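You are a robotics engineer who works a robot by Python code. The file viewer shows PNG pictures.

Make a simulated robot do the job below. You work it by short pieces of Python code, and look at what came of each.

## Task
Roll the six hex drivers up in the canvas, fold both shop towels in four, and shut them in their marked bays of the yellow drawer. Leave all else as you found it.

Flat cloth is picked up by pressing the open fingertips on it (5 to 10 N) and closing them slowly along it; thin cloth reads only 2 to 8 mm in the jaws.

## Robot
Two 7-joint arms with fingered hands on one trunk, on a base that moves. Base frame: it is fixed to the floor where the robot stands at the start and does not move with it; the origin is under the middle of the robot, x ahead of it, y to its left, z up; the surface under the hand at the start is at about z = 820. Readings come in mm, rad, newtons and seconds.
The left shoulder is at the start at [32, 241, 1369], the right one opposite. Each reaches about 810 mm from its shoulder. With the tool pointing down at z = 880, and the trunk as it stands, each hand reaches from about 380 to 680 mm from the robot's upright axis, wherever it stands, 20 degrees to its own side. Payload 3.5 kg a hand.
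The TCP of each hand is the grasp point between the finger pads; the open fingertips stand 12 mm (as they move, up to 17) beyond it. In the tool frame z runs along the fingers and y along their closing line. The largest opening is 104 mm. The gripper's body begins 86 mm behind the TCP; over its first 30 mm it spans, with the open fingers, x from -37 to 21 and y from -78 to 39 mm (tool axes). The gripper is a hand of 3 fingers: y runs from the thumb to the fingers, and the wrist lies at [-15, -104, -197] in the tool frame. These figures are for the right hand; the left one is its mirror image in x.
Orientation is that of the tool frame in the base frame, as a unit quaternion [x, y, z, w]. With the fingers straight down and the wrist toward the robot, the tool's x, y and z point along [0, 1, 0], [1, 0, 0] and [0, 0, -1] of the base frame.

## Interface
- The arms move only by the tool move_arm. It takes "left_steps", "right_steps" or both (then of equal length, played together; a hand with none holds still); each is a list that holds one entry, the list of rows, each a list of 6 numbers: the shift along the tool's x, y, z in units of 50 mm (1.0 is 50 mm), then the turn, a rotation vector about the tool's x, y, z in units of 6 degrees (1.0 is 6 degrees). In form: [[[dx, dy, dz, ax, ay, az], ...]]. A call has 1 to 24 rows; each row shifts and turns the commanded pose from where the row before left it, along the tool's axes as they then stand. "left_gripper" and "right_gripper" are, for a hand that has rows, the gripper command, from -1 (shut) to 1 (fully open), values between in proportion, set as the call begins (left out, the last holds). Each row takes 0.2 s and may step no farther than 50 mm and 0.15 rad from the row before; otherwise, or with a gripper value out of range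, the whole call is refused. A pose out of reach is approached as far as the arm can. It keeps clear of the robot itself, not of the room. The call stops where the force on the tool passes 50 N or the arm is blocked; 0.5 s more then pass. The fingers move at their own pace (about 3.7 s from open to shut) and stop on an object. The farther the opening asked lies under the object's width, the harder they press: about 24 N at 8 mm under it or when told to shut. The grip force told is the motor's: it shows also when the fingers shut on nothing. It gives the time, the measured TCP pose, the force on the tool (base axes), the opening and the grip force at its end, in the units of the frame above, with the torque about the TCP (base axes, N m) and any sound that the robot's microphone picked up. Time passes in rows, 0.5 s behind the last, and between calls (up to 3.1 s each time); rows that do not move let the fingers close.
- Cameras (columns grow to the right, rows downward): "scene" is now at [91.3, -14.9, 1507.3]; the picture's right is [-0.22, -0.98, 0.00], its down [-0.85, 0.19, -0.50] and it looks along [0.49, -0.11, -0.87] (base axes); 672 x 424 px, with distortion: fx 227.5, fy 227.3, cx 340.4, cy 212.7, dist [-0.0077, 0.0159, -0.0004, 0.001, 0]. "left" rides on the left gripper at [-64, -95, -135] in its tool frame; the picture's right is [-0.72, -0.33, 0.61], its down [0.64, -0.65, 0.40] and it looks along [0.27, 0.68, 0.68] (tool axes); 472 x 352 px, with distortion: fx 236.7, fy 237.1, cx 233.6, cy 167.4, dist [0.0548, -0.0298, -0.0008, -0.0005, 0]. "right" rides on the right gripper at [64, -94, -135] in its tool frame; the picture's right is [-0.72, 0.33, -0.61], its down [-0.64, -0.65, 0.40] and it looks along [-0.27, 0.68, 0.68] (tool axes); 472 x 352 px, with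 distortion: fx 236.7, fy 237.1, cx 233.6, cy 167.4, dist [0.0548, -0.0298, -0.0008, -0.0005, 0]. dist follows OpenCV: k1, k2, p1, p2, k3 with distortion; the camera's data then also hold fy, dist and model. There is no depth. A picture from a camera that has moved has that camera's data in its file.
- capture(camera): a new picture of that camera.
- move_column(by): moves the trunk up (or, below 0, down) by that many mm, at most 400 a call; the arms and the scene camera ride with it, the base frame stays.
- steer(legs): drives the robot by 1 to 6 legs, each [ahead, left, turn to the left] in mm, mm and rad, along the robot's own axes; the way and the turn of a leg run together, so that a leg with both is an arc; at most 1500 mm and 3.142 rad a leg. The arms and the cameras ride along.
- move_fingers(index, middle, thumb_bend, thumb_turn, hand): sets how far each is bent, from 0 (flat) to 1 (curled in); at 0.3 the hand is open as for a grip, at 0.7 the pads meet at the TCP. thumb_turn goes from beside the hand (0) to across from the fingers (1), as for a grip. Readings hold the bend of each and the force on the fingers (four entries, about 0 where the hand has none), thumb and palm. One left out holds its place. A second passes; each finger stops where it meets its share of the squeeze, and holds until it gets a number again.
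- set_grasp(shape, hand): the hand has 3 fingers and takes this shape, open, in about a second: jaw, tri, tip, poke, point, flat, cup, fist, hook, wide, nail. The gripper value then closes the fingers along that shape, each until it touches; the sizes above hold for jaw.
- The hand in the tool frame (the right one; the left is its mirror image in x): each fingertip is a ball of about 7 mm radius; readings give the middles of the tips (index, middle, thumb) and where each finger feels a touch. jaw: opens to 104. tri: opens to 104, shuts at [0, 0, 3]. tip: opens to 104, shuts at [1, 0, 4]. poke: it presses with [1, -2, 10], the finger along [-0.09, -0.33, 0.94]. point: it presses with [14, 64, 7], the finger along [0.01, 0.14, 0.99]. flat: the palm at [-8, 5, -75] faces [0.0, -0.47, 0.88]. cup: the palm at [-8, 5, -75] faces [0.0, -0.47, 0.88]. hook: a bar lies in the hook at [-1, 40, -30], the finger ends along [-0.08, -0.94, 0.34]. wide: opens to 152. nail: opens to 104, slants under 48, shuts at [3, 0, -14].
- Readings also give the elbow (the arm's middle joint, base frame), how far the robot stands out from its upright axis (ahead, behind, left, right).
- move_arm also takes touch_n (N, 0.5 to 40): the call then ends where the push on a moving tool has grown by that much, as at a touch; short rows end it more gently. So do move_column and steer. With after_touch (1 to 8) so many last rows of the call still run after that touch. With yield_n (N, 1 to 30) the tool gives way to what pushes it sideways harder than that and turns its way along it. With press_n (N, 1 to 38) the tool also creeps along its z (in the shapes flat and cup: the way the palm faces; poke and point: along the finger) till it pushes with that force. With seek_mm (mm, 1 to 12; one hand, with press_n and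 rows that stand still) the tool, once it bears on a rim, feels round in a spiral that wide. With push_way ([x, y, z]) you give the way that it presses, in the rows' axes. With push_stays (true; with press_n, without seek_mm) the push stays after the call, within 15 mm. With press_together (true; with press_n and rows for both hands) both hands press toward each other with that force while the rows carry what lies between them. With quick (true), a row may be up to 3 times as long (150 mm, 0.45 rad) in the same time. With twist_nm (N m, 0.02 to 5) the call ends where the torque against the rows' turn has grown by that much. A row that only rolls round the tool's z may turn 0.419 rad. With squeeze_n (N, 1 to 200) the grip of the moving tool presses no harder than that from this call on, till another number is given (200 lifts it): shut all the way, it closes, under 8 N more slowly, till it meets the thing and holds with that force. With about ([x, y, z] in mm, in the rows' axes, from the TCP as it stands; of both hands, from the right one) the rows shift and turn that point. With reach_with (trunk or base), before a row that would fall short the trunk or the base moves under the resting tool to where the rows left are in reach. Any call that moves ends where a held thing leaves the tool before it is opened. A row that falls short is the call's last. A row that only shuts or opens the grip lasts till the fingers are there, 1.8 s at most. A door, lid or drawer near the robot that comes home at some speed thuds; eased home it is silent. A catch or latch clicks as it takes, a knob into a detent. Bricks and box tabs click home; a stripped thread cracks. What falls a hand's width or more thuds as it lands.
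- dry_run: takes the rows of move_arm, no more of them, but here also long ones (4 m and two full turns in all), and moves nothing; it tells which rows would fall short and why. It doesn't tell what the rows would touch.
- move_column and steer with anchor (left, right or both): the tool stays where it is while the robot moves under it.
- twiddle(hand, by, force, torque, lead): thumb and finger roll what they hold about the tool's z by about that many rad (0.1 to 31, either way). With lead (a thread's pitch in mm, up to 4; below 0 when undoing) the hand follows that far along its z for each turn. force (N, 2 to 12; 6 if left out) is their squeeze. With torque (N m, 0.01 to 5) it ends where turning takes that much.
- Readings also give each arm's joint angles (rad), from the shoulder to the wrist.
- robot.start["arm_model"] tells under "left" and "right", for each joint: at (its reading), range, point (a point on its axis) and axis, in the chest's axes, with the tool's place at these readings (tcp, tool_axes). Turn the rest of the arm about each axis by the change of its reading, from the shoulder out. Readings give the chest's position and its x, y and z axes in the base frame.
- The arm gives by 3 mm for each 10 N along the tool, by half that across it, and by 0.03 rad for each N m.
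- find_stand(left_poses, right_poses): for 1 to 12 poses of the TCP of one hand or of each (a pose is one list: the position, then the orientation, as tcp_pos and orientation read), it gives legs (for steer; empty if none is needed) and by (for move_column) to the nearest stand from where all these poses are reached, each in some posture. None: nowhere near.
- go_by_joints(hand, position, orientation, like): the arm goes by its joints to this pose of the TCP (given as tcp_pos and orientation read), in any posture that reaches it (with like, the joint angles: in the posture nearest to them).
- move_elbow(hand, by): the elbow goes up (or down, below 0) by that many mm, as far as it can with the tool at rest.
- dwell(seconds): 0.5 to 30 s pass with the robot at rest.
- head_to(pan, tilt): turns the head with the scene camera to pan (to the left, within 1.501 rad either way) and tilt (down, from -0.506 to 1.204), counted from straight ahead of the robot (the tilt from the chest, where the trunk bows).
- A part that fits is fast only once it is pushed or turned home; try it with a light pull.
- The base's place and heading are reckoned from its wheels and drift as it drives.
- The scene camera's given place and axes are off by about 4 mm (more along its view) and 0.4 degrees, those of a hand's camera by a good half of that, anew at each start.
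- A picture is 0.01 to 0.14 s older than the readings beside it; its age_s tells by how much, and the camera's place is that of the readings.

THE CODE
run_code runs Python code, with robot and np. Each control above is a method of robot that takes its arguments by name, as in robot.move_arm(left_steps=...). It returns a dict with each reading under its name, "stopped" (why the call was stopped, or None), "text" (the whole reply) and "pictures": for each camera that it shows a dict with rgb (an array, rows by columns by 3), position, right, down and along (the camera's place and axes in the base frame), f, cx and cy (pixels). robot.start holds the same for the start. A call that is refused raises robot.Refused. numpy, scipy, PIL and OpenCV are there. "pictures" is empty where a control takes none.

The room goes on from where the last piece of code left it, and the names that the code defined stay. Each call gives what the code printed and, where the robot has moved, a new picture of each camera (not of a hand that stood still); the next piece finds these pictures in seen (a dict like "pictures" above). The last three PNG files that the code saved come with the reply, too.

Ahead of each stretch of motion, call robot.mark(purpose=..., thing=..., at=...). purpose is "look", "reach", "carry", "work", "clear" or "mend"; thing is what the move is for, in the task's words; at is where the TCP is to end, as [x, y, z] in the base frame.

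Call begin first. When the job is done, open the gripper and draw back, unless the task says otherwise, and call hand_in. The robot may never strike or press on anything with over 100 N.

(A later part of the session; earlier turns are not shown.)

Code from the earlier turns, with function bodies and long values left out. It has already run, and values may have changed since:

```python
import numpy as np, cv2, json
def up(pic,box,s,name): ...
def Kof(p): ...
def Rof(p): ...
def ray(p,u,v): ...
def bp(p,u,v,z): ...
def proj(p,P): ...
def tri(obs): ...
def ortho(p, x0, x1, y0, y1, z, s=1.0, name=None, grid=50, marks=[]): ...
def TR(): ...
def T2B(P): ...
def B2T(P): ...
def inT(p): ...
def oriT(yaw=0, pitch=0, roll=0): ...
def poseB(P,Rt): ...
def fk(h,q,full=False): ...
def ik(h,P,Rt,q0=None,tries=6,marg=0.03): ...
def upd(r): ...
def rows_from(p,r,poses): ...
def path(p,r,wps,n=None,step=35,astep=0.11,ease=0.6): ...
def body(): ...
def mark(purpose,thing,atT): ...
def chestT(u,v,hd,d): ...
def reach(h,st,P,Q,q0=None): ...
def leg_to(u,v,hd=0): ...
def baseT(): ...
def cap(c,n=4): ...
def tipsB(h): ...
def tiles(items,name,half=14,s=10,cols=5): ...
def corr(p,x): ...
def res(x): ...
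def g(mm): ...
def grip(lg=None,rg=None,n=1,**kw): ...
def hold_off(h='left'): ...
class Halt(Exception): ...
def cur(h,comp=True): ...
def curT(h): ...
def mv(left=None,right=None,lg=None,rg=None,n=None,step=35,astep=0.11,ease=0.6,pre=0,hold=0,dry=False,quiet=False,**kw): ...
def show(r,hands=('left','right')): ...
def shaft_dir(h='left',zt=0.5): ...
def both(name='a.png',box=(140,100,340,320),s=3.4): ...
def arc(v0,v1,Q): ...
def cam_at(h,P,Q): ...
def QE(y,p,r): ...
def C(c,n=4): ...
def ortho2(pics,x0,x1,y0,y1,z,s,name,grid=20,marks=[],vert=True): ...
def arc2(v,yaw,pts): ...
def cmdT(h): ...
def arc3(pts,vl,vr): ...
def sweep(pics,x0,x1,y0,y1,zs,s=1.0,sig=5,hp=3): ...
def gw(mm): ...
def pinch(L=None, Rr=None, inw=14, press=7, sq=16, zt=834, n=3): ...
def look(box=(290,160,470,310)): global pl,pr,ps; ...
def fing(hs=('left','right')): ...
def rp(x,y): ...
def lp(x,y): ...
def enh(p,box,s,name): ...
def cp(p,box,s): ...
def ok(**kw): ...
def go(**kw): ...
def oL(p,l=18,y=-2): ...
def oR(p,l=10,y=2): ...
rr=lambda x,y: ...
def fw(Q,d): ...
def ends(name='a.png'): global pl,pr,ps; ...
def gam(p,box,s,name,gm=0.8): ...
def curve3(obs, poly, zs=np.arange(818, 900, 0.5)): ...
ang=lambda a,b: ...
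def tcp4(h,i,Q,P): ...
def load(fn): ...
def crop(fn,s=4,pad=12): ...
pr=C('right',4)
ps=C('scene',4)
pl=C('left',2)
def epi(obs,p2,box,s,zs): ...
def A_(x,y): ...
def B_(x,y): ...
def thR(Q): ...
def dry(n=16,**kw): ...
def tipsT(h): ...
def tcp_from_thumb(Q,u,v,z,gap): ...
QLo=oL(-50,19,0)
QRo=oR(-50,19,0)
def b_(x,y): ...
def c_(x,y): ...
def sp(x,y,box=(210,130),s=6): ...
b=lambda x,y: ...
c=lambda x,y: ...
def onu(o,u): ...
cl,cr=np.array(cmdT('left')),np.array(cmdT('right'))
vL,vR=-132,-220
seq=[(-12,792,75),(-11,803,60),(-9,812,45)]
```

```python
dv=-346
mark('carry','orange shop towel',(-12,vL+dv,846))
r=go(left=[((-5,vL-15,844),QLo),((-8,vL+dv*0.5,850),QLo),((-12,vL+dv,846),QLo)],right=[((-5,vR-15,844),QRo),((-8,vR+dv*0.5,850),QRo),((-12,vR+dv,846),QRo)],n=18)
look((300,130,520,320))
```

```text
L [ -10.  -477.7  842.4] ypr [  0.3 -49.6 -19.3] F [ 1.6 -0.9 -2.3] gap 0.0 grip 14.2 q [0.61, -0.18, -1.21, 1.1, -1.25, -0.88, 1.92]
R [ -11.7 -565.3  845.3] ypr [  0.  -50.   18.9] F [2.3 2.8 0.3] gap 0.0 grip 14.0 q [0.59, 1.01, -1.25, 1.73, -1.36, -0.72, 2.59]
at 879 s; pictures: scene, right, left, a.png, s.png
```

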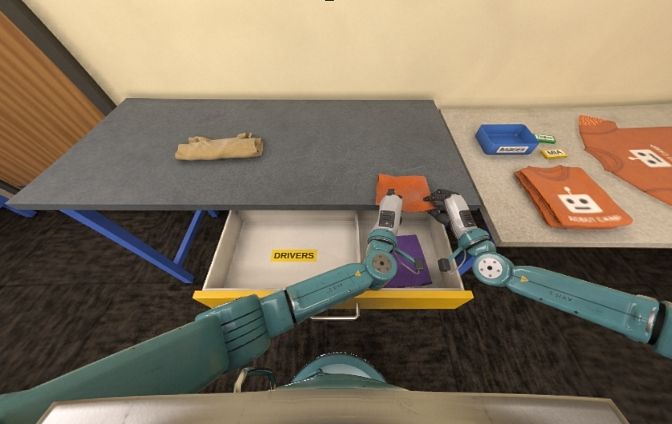

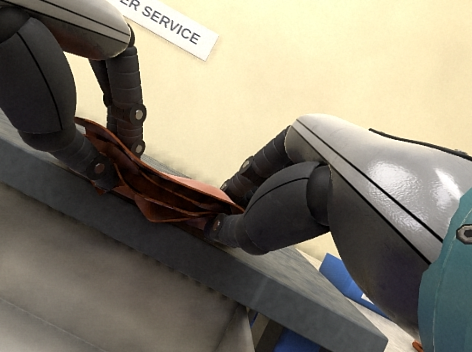

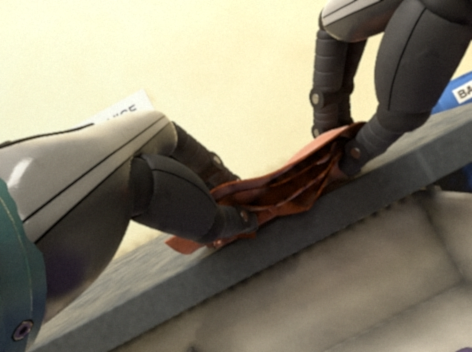

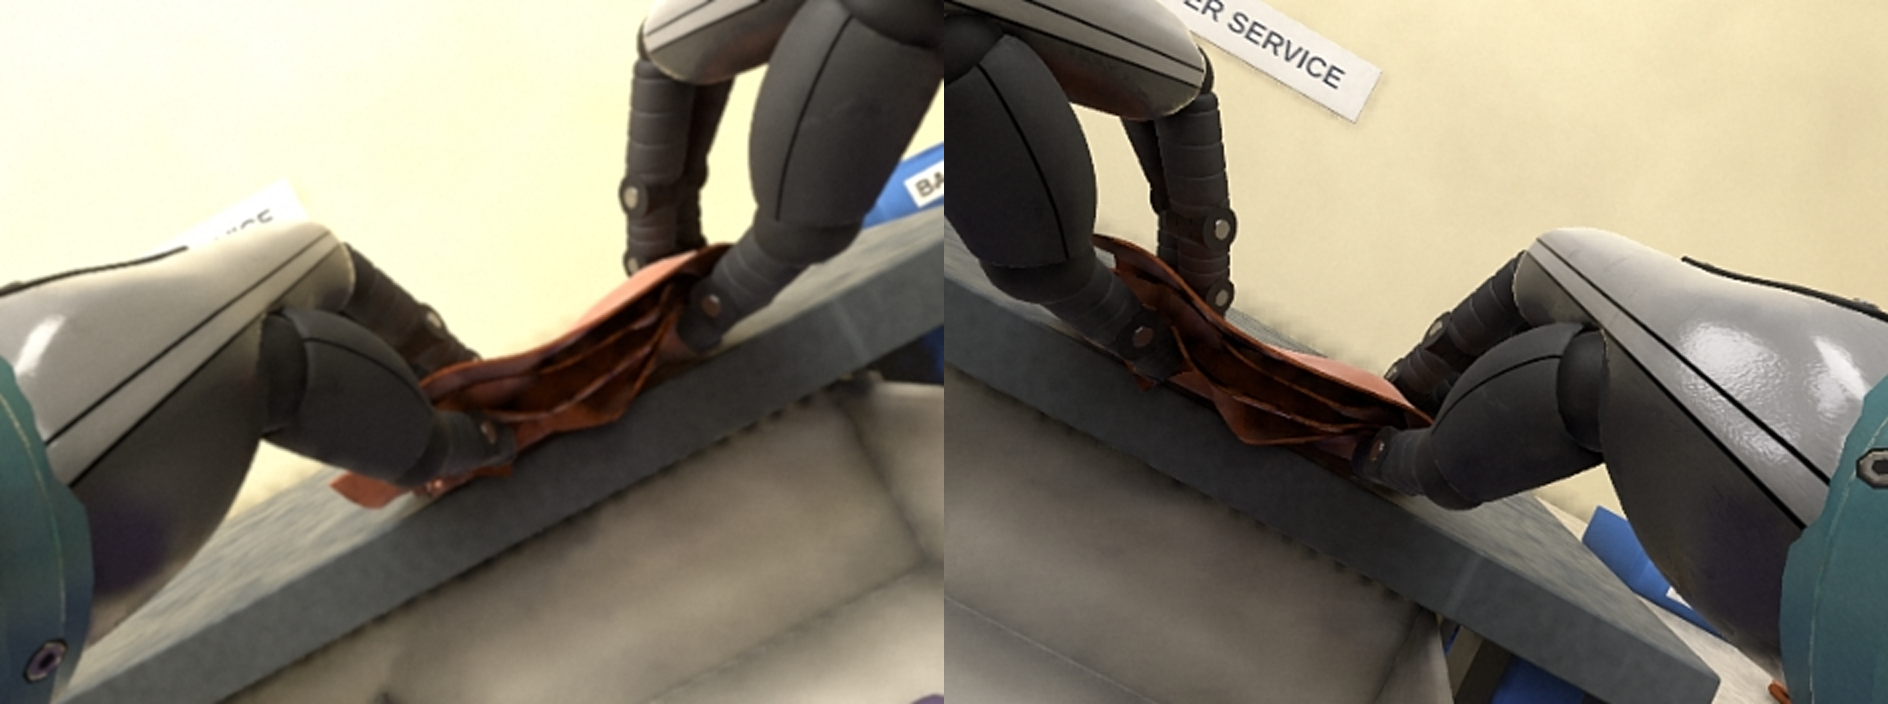

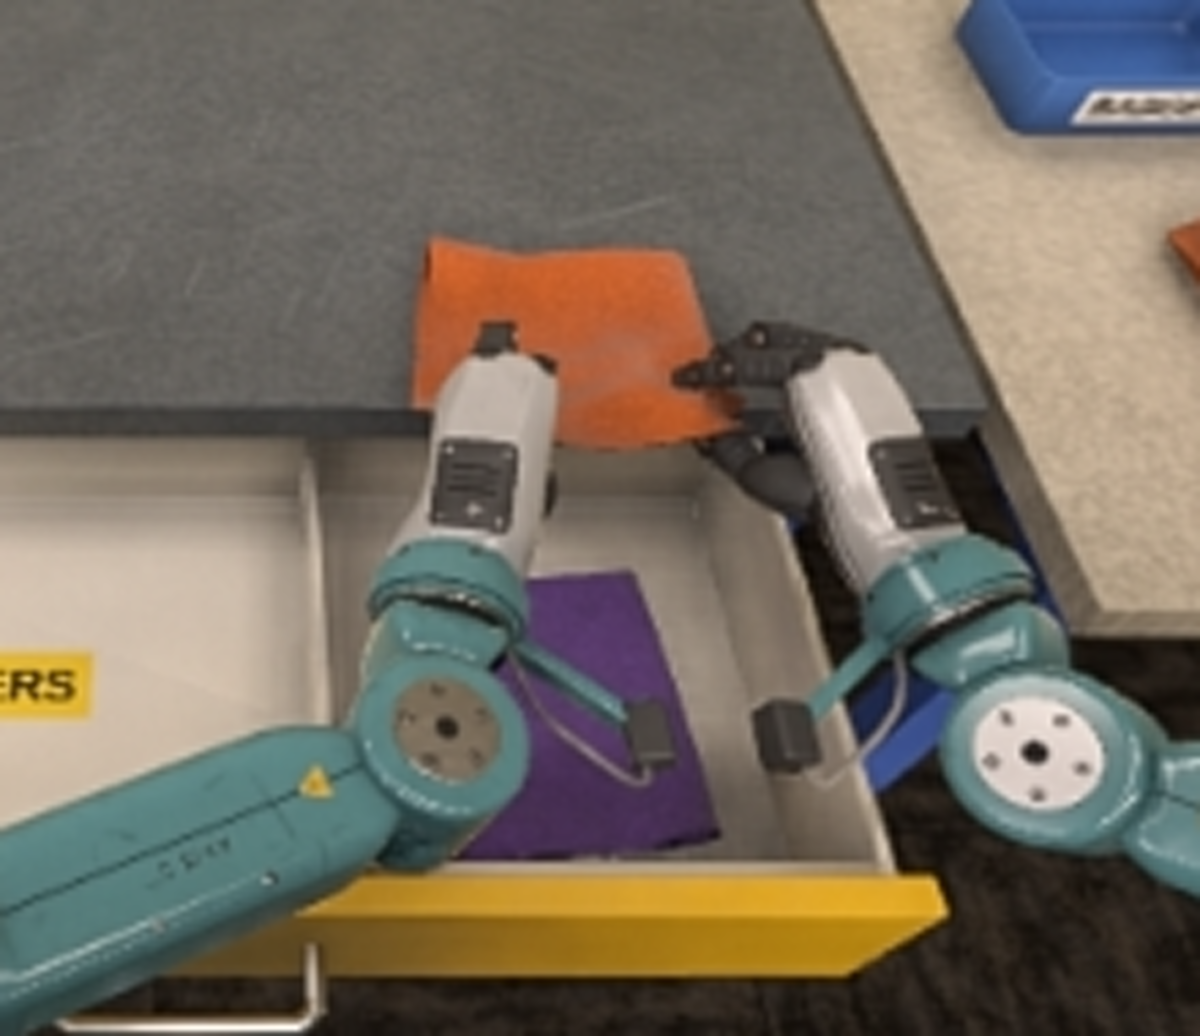

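```python
sp=lambda x,y:(ps,300+x/(1200/220),130+y/(1200/220))
for nm,x,y,z in [('rwall in far',780,520,765),('rwall in near',878,862,765),('front wall',600,866,765),('divider',312,500,741),('divider n',330,715,741),('purple far r',635,572,694),('purple near r',720,838,694),('purple near l',465,857,694),('orange far l',432,237,828),('orange far r',685,252,830),('bench edge',200,408,820.5)]:
    print(nm,np.round(bp(*sp(x,y),z),0))
vl,vr=vL+dv,vR+dv
sw=[(-30,838,-42),(-62,823,-31),(-95,792,-19),(-120,757,-10),(-144,735,-6)]
WL=[((u,vl,z),oL(p,19,0)) for u,z,p in sw]; WR=[((u,vr,z),oR(p,19,0)) for u,z,p in sw]
dry(left=WL,right=WR,n=16)
```

```text
rwall in far [ -35. -632.  765.]
rwall in near [-221. -626.  765.]
front wall [-223. -498.  765.]
divider [  -4. -378.  741.]
divider n [-137. -381.  741.]
purple far r [ -26. -574.  694.]
purple near r [-186. -586.  694.]
purple near l [-196. -451.  694.]
orange far l [ 120. -449.  828.]
orange far r [ 106. -592.  830.]
bench edge [   1. -315.  820.]
every row is in reach
at 879 s; pictures: scene
```

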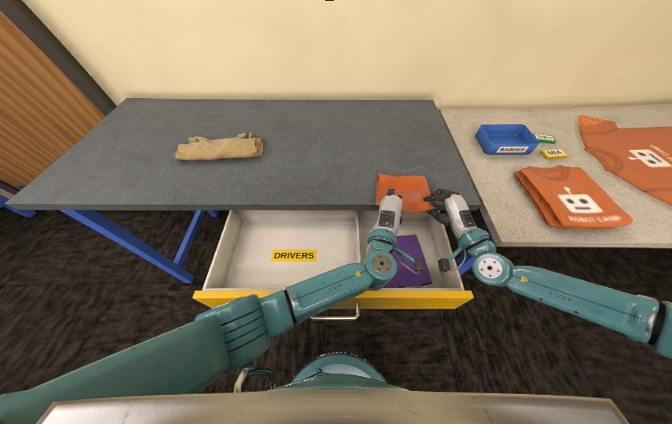

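```python
vl,vr=-471,-559
WL=[((u,vl,z),oL(p,19,0)) for u,z,p in sw]; WR=[((u,vr,z),oR(p,19,0)) for u,z,p in sw]
mark('carry','orange shop towel',(-148,vl,722))
r=go(left=WL,right=WR,n=16)
look((300,150,520,330))
```

```text
L [-142.9 -470.7  733.9] ypr [  0.3  -6.2 -18.8] F [-0.9  0.9 -0.8] gap 0.0 grip 13.8 q [0.74, -0.05, -1.54, 1.39, -0.17, -1.18, 1.77]
R [-144.3 -558.7  735.8] ypr [ 0.  -5.6 18.9] F [ 1.8  1.4 -0.3] gap 0.0 grip 13.4 q [0.74, 1.14, -1.53, 1.96, -0.22, -0.56, 1.91]
at 883 s; pictures: scene, right, left, a.png, s.png
```

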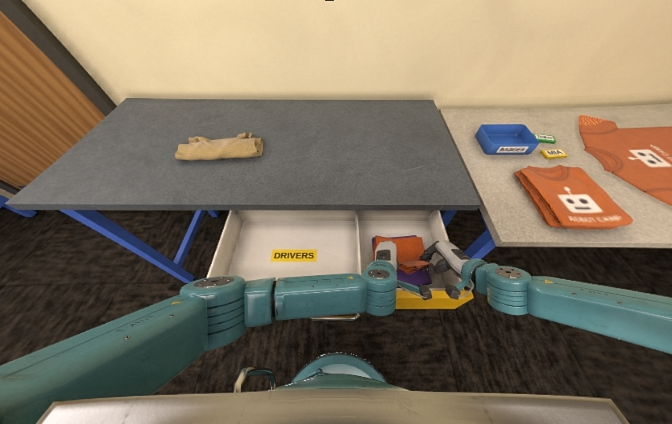

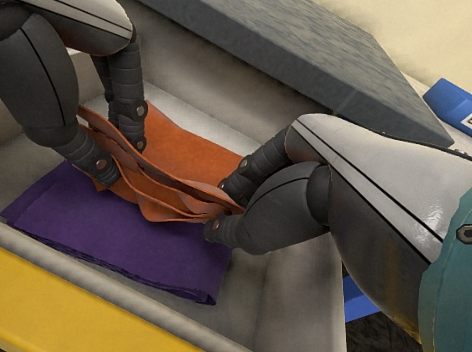

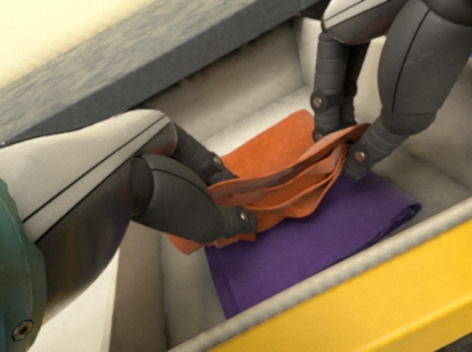

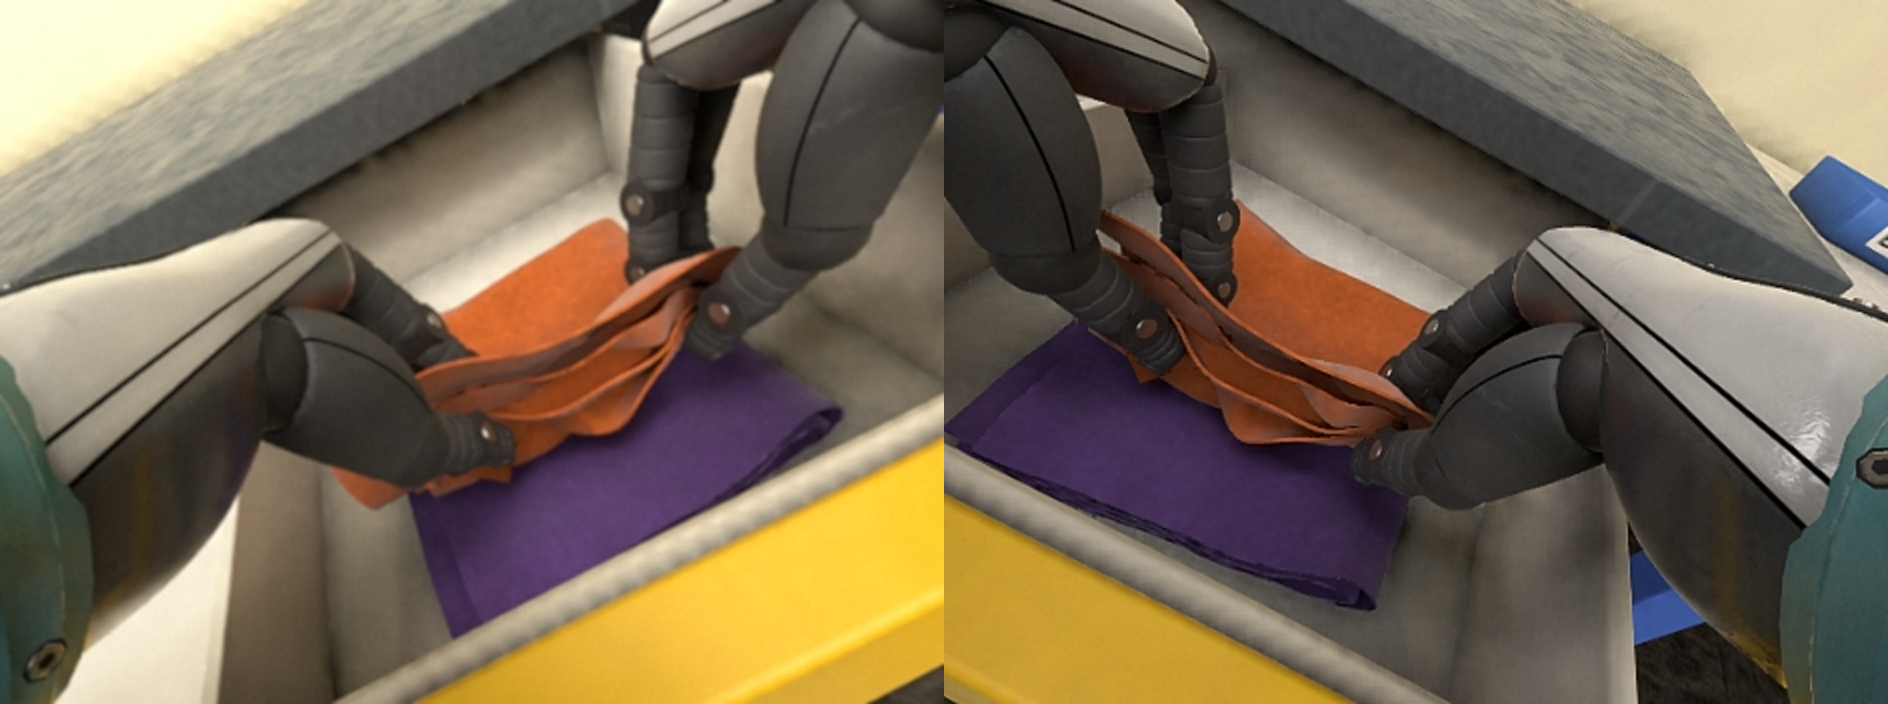

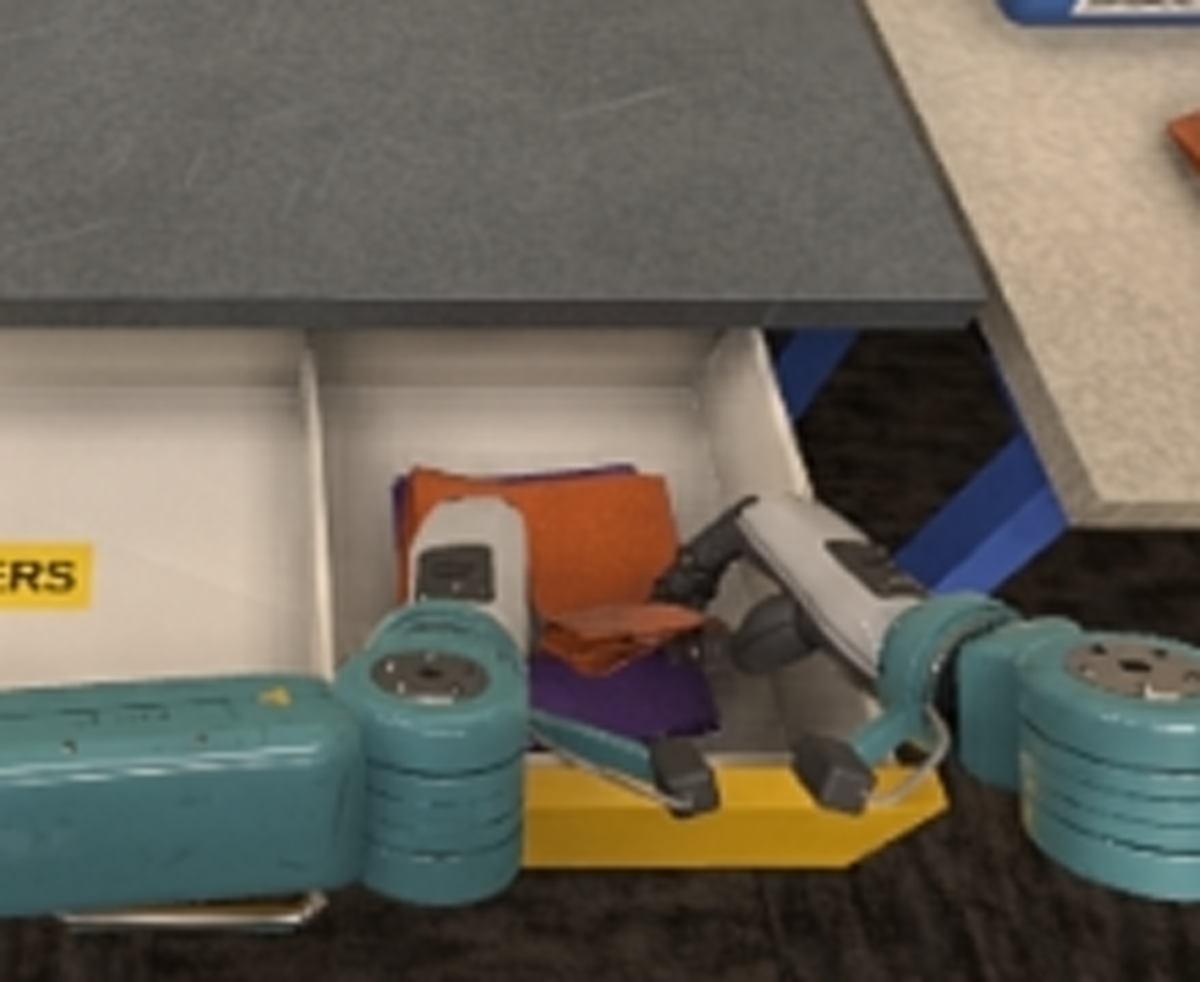

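```python
QL6,QR6=oL(-6,19,0),oR(-6,19,0)
W=lambda L:dict(left=[((u,vl,z),QL6) for u,z in L],right=[((u,vr,z),QR6) for u,z in L])
mv(**W([(-148,721)]),n=3,quiet=True)
mark('clear','orange shop towel',(-150,vl,840))
try: mv(**W([(-153,724)]),lg=gw(20),rg=gw(20),n=3,hold=1)
except Halt as e: print('H',e)
look((300,150,520,330))
```

```text
L [-153.7 -469.8  724.9] ypr [ -0.3  -5.8 -18.8] F [-0.4  0.8  0.2] gap 21.4 grip 0.1 q [0.72, -0.05, -1.55, 1.39, -0.19, -1.17, 1.78]
R [-153.4 -558.9  723.8] ypr [-0.  -6.1 18.8] F [ 1.7  1.6 -0.2] gap 21.8 grip 0.1 q [0.68, 1.13, -1.5, 1.94, -0.31, -0.56, 1.96]
at 885 s; pictures: scene, right, left, a.png, s.png
```

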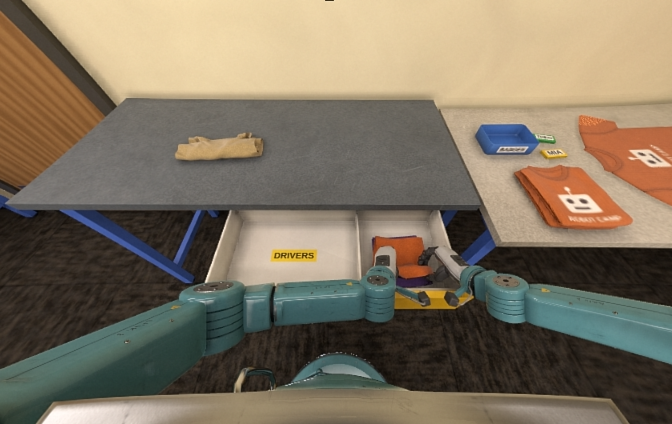

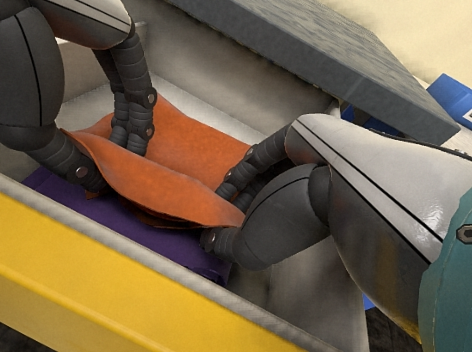

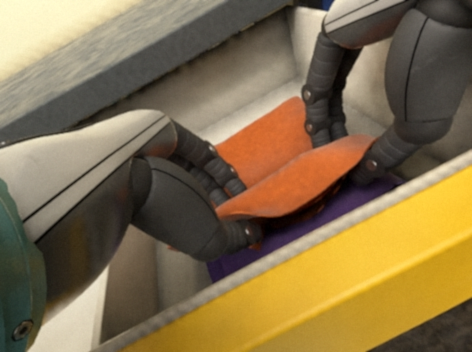

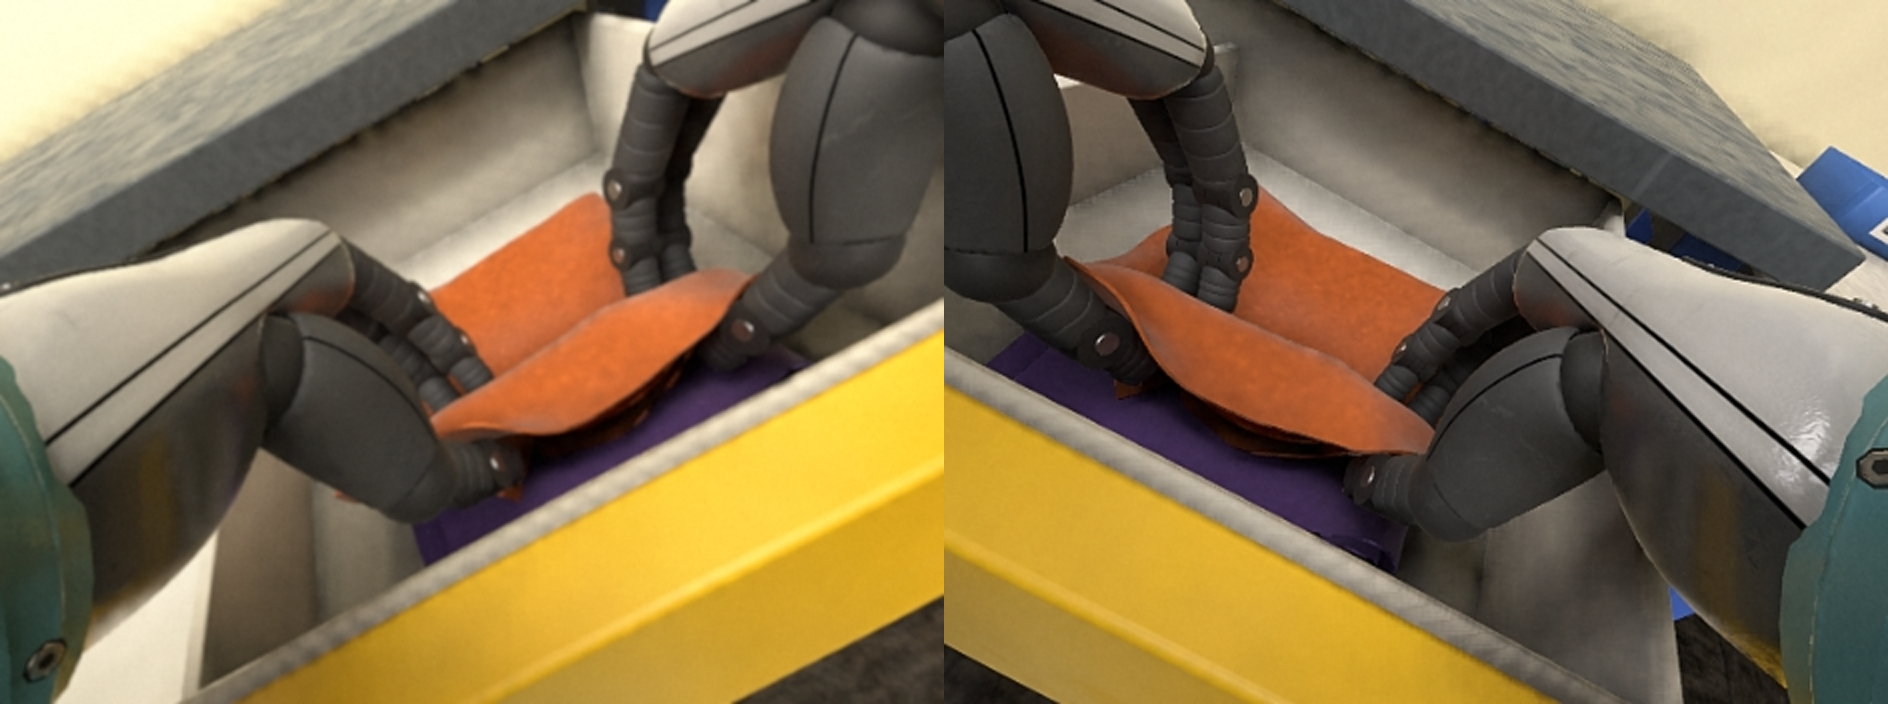

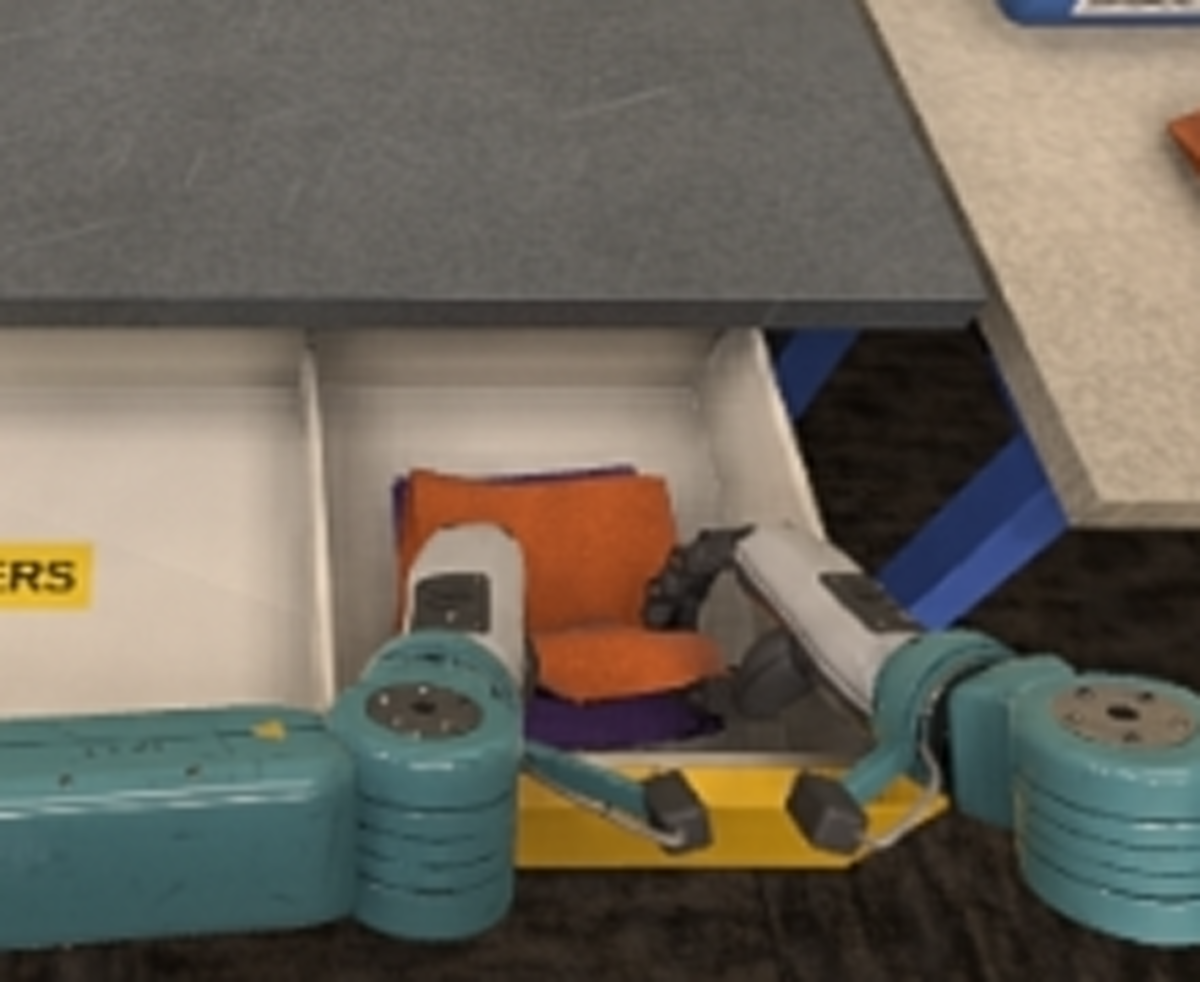

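```python
try: mv(**W([(-162,735),(-170,754),(-167,792),(-150,842)]),n=10)
except Halt as e: print('H',e)
look((300,150,520,330))
```

```text
L [-150.1 -471.   842. ] ypr [  0.3  -5.8 -19.4] F [-0.5  0.6 -0.4] gap 21.0 grip 0.1 q [0.89, -0.03, -1.49, 1.72, -0.0, -1.48, 1.7]
R [-149.7 -559.7  842.2] ypr [-0.1 -5.7 19.4] F [ 1.3  1.3 -0.4] gap 21.4 grip 0.1 q [0.9, 1.35, -1.48, 2.29, 0.14, -0.67, 1.67]
at 887 s; pictures: scene, right, left, a.png, s.png
```

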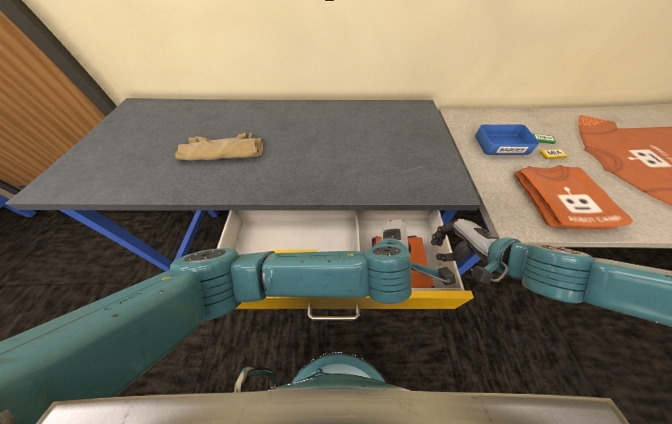

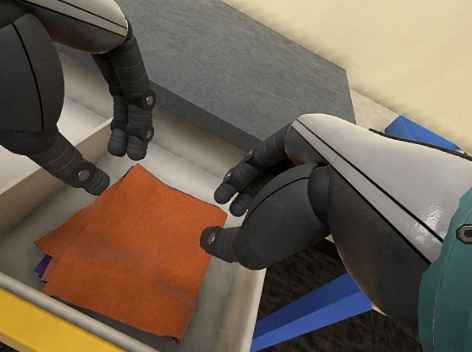

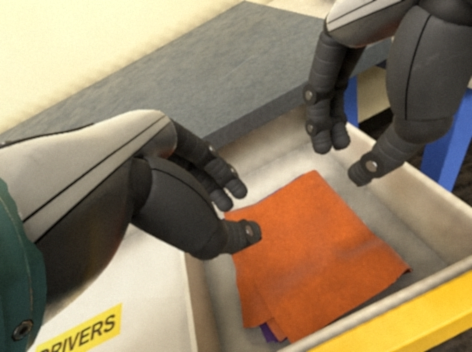

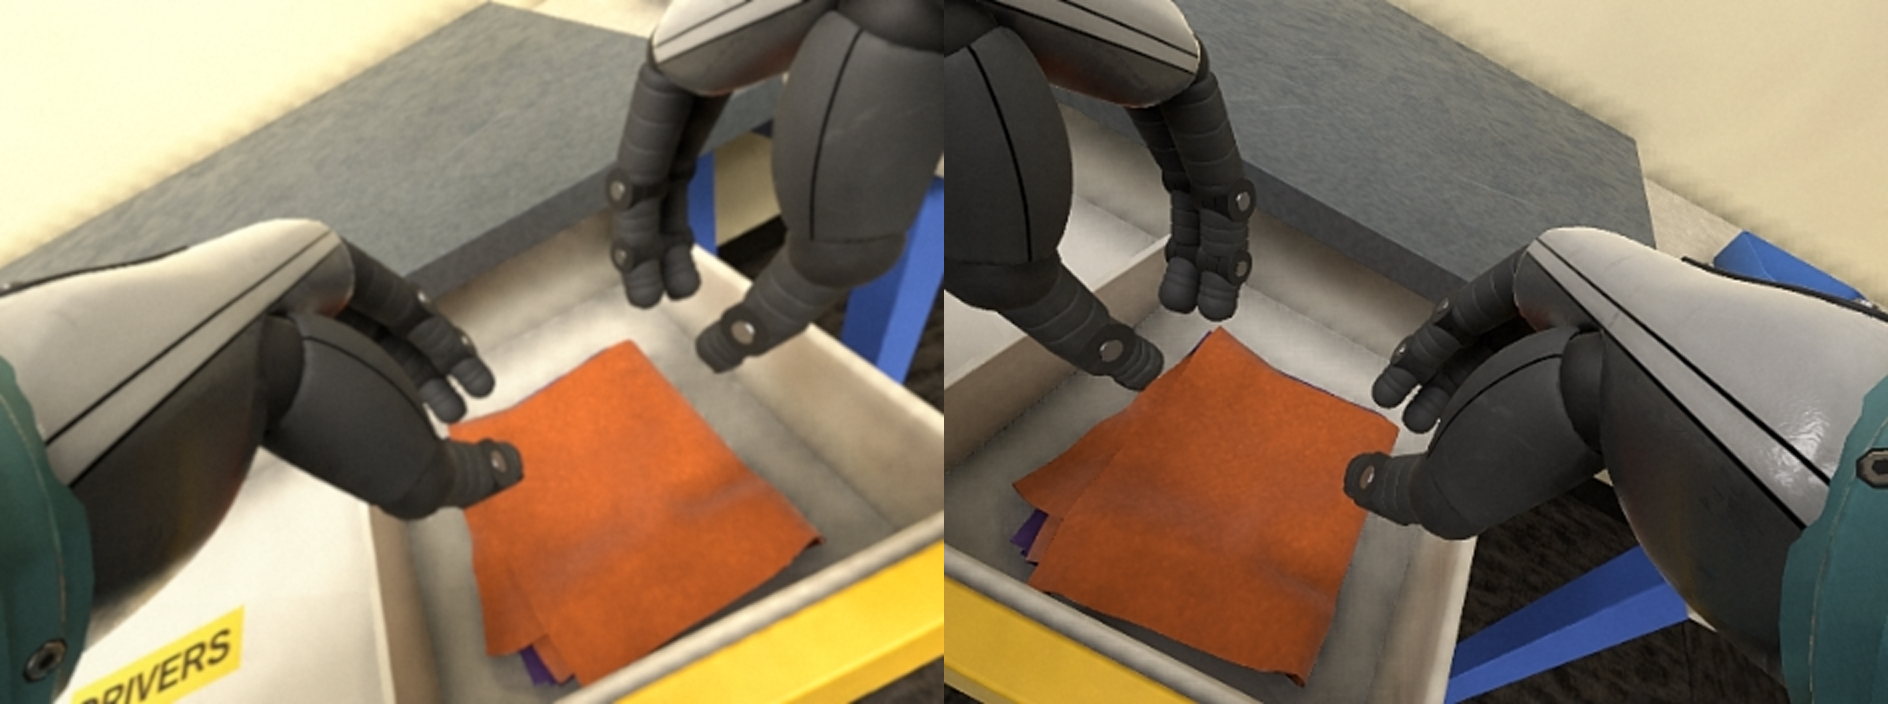

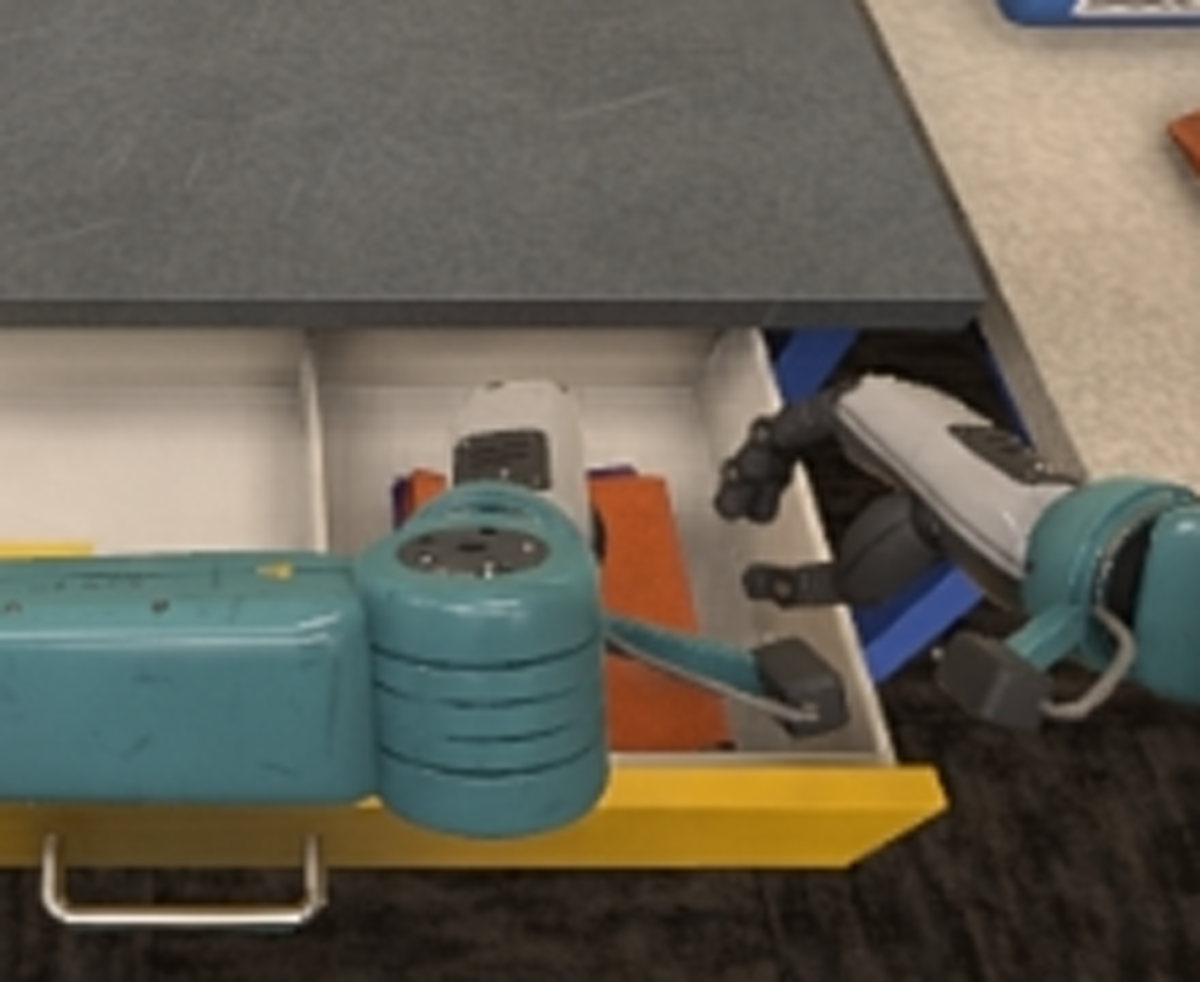

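```python
ortho2([pl,pr],-240,20,-640,-370,704,2.6,'o.png',vert=False)
gam(pr,(20,150,250,352),5,'c.png',0.7)
```

```text
at 887 s; pictures: o.png, c.png
```

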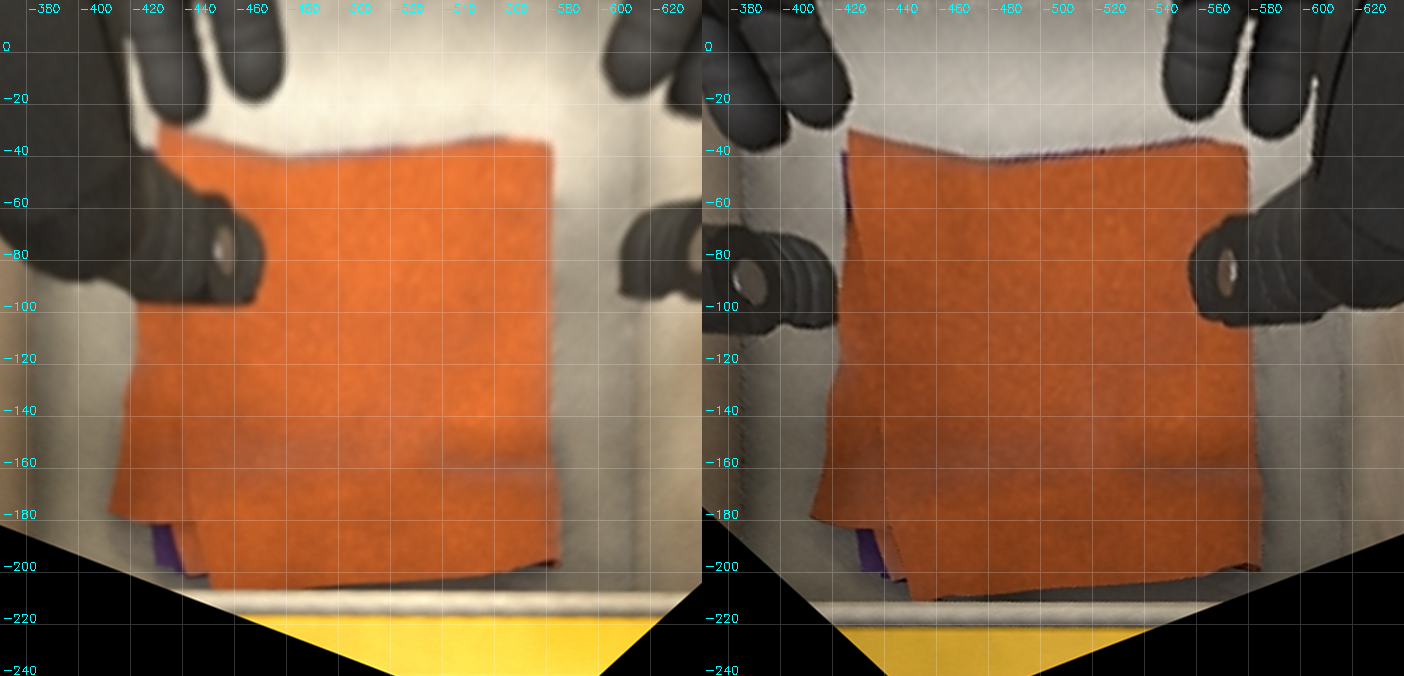

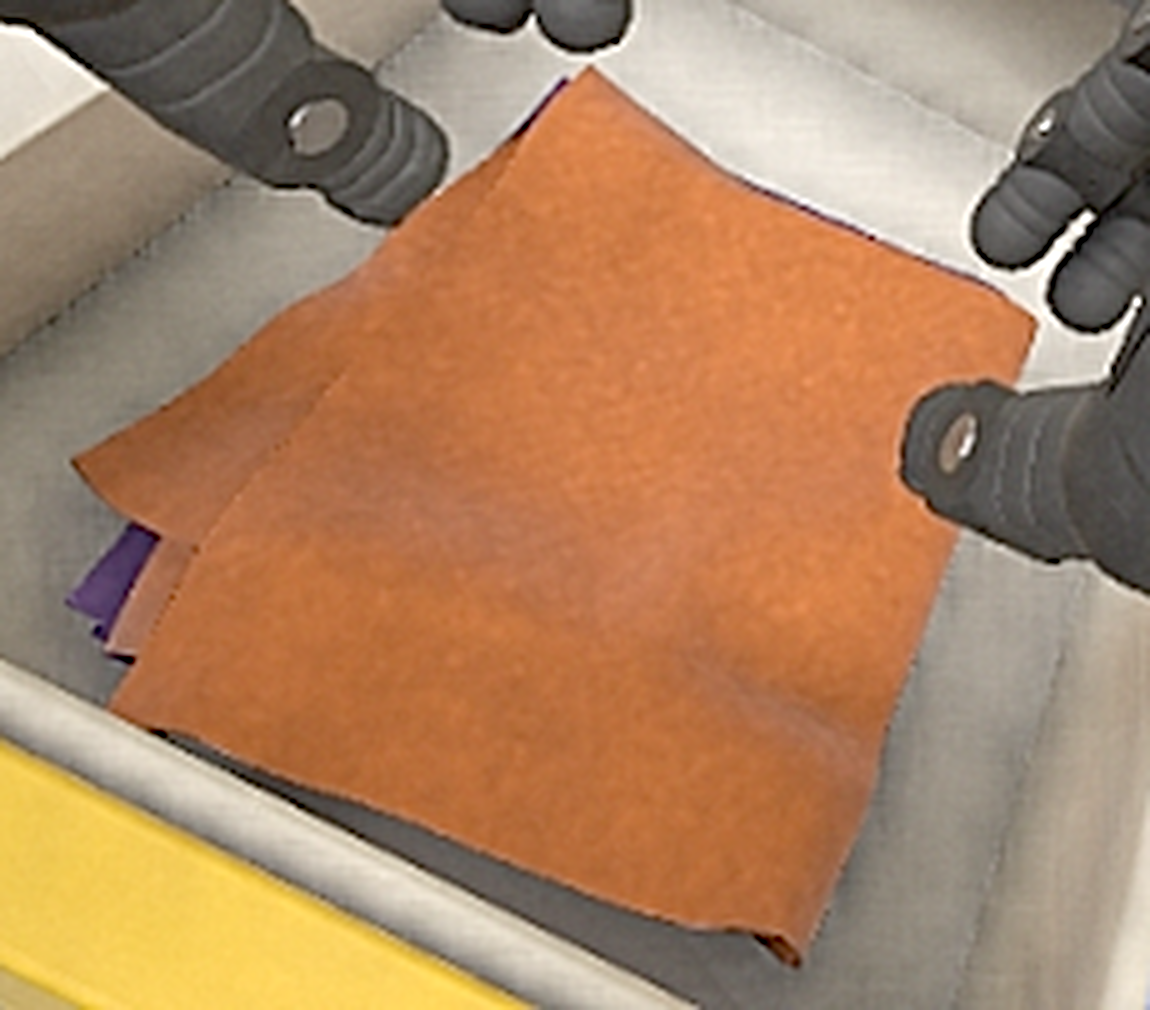

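```python
QLg=oL(0,14,6); QRg=oR(0,10,6)
for st in [(-405,185,0,170),(-420,165,0,170),(-445,130,0,170)]:
    for h,P,Q in [('left',(222,140,833),QLg),('right',(242,38,833),QRg),('left',(222,140,900),QLg),('right',(242,38,900),QRg)]:
        e,q=reach(h,st,P,Q); print(st,h,P,np.round(e,1),np.round(q,2))
for st in [(-500,-130,0,170),(-500,-90,0,170)]:
    for h,P,Q in [('left',(-90,-130,700),oL(0,14,0)),('right',(-90,-232,700),oR(0,10,0)),('left',(-120,-130,880),oL(0,14,0)),('right',(-120,-232,880),oR(0,10,0))]:
        e,q=reach(h,st,P,Q); print(st,h,P,np.round(e,1),np.round(q,2))
ortho2([ps],120,380,-100,280,835,3,'o.png')
```

```text
(-405, 185, 0, 170) left (222, 140, 833) 0.0 [ 1.2 -0.  -1.3  0.9  0.5 -1.   1.3]
(-405, 185, 0, 170) right (242, 38, 833) 0.0 [ 1.   0.4 -0.9  1.1  0.7 -1.   0.5]
(-405, 185, 0, 170) left (222, 140, 900) 0.0 [ 1.2 -0.  -1.1  1.1  0.4 -1.2  1.1]
(-405, 185, 0, 170) right (242, 38, 900) 0.0 [ 1.1  0.4 -0.9  1.3  0.7 -1.1  0.6]
(-420, 165, 0, 170) left (222, 140, 833) 0.0 [ 1.2  0.  -1.4  0.9  0.6 -0.9  1.2]
(-420, 165, 0, 170) right (242, 38, 833) 0.0 [ 1.1  0.3 -0.9  1.   0.7 -0.9  0.5]
(-420, 165, 0, 170) left (222, 140, 900) 0.0 [ 1.1 -0.  -1.   1.   0.4 -1.2  1. ]
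(-420, 165, 0, 170) right (242, 38, 900) 0.0 [ 1.2  0.3 -0.9  1.1  0.8 -1.1  0.6]
(-445, 130, 0, 170) left (222, 140, 833) 0.0 [ 1.1 -0.  -1.   0.8  0.5 -0.9  1. ]
(-445, 130, 0, 170) right (242, 38, 833) 0.0 [ 1.2  0.1 -0.9  0.7  0.7 -0.8  0.4]
(-445, 130, 0, 170) left (222, 140, 900) 0.0 [ 1.2  0.  -0.9  1.   0.4 -1.1  0.9]
(-445, 130, 0, 170) right (242, 38, 900) 0.0 [ 1.3  0.2 -1.1  0.9  0.9 -1.   0.6]
(-500, -130, 0, 170) left (-90, -130, 700) 0.0 [ 0.4  0.3 -1.   1.7 -0.1 -1.1  1.2]
(-500, -130, 0, 170) right (-90, -232, 700) 0.0 [ 0.3  0.5 -1.   1.8 -0.  -1.   1.2]
(-500, -130, 0, 170) left (-120, -130, 880) 0.0 [ 0.7  0.3 -1.1  2.2  0.1 -1.7  1.3]
(-500, -130, 0, 170) right (-120, -232, 880) 0.0 [ 0.5  0.6 -0.9  2.4  0.2 -1.6  1.2]
(-500, -90, 0, 170) left (-90, -130, 700) 0.0 [ 0.4  0.1 -1.1  1.6 -0.2 -1.1  1.3]
(-500, -90, 0, 170) right (-90, -232, 700) 0.0 [ 0.3  0.6 -0.9  1.9  0.  -1.   1.1]
(-500, -90, 0, 170) left (-120, -130, 880) 0.0 [ 0.8  0.2 -1.2  2.1  0.1 -1.7  1.4]
(-500, -90, 0, 170) right (-120, -232, 880) 0.0 [ 0.5  0.8 -0.9  2.4  0.3 -1.5  1.2]
at 887 s; pictures: o.png
```

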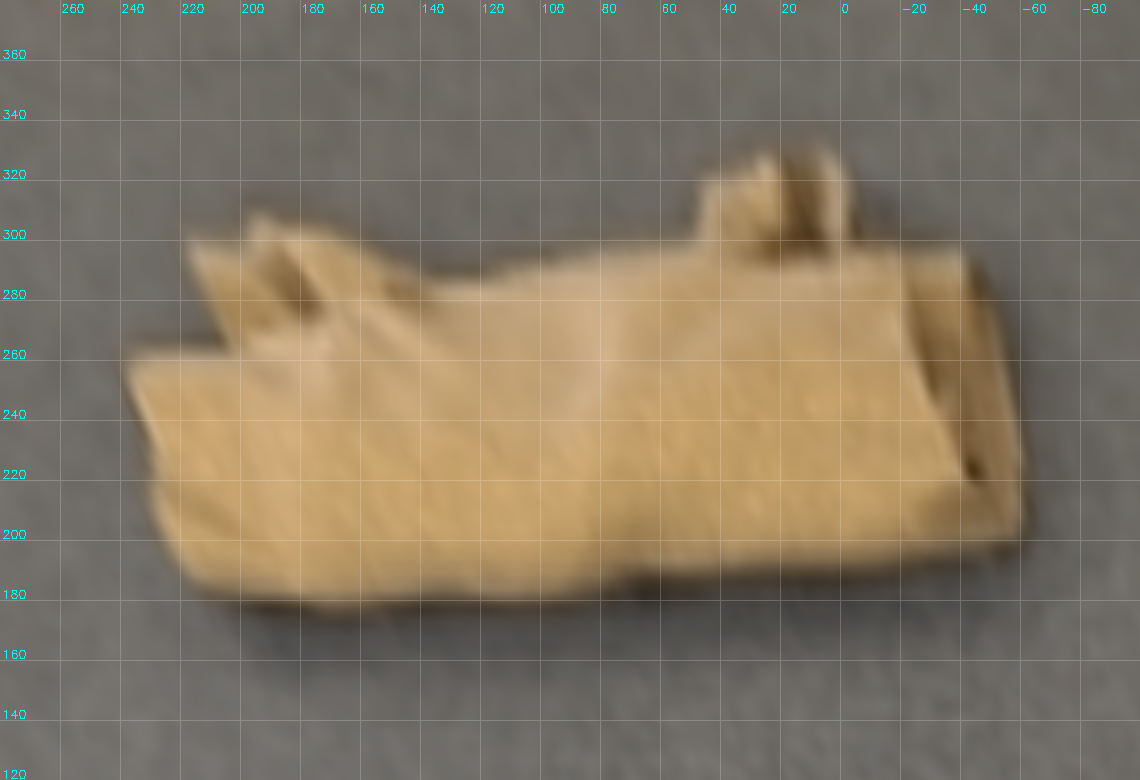

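```python
mark('reach','canvas roll',(90,140,920))
go(left=[((-110,-440,895),oL(-4,17,2)),((-25,-320,920),QLg)],right=[((-105,-535,895),oR(-4,16,2)),((-12,-424,920),QRg)],lg=gw(112),rg=gw(112),n=9)
lg_=leg_to(-438,138,0); print(lg_)
r=upd(robot.steer(legs=[lg_])); print(r['stopped'],baseT()); show(r,['left','right'])
look((250,100,450,260))
```

```text
L [ -24.6 -320.1  920.4] ypr [  6.   -0.5 -13.9] F [-1.5 -0.3  0. ] gap 110.5 grip 0.0 q [1.09, 0.29, -1.14, 1.8, 0.42, -1.53, 1.4]
R [ -11.9 -423.7  920. ] ypr [6.1 0.1 9.8] F [ 0.4  0.5 -0.3] gap 111.9 grip 0.1 q [1.38, 0.69, -1.45, 1.88, 0.78, -1.13, 1.24]
[110.57572681124246, 457.0067286786776, 0.0033943332613892707]
None (array([-432.4,  130.6]), np.float64(-1.3403965604001287))
L [ 90.9 117.5 920.5] ypr [  5.   -0.4 -13.8] F [-0.9 -0.1  0.2] gap 110.7 grip 0.0 q [1.09, 0.28, -1.15, 1.8, 0.42, -1.53, 1.4]
R [101.7  14.5 919.9] ypr [ 5.1 -0.  10. ] F [0.  1.1 0. ] gap 111.9 grip 0.0 q [1.38, 0.69, -1.45, 1.88, 0.78, -1.13, 1.24]
at 892 s; pictures: scene, right, left, a.png, s.png
```

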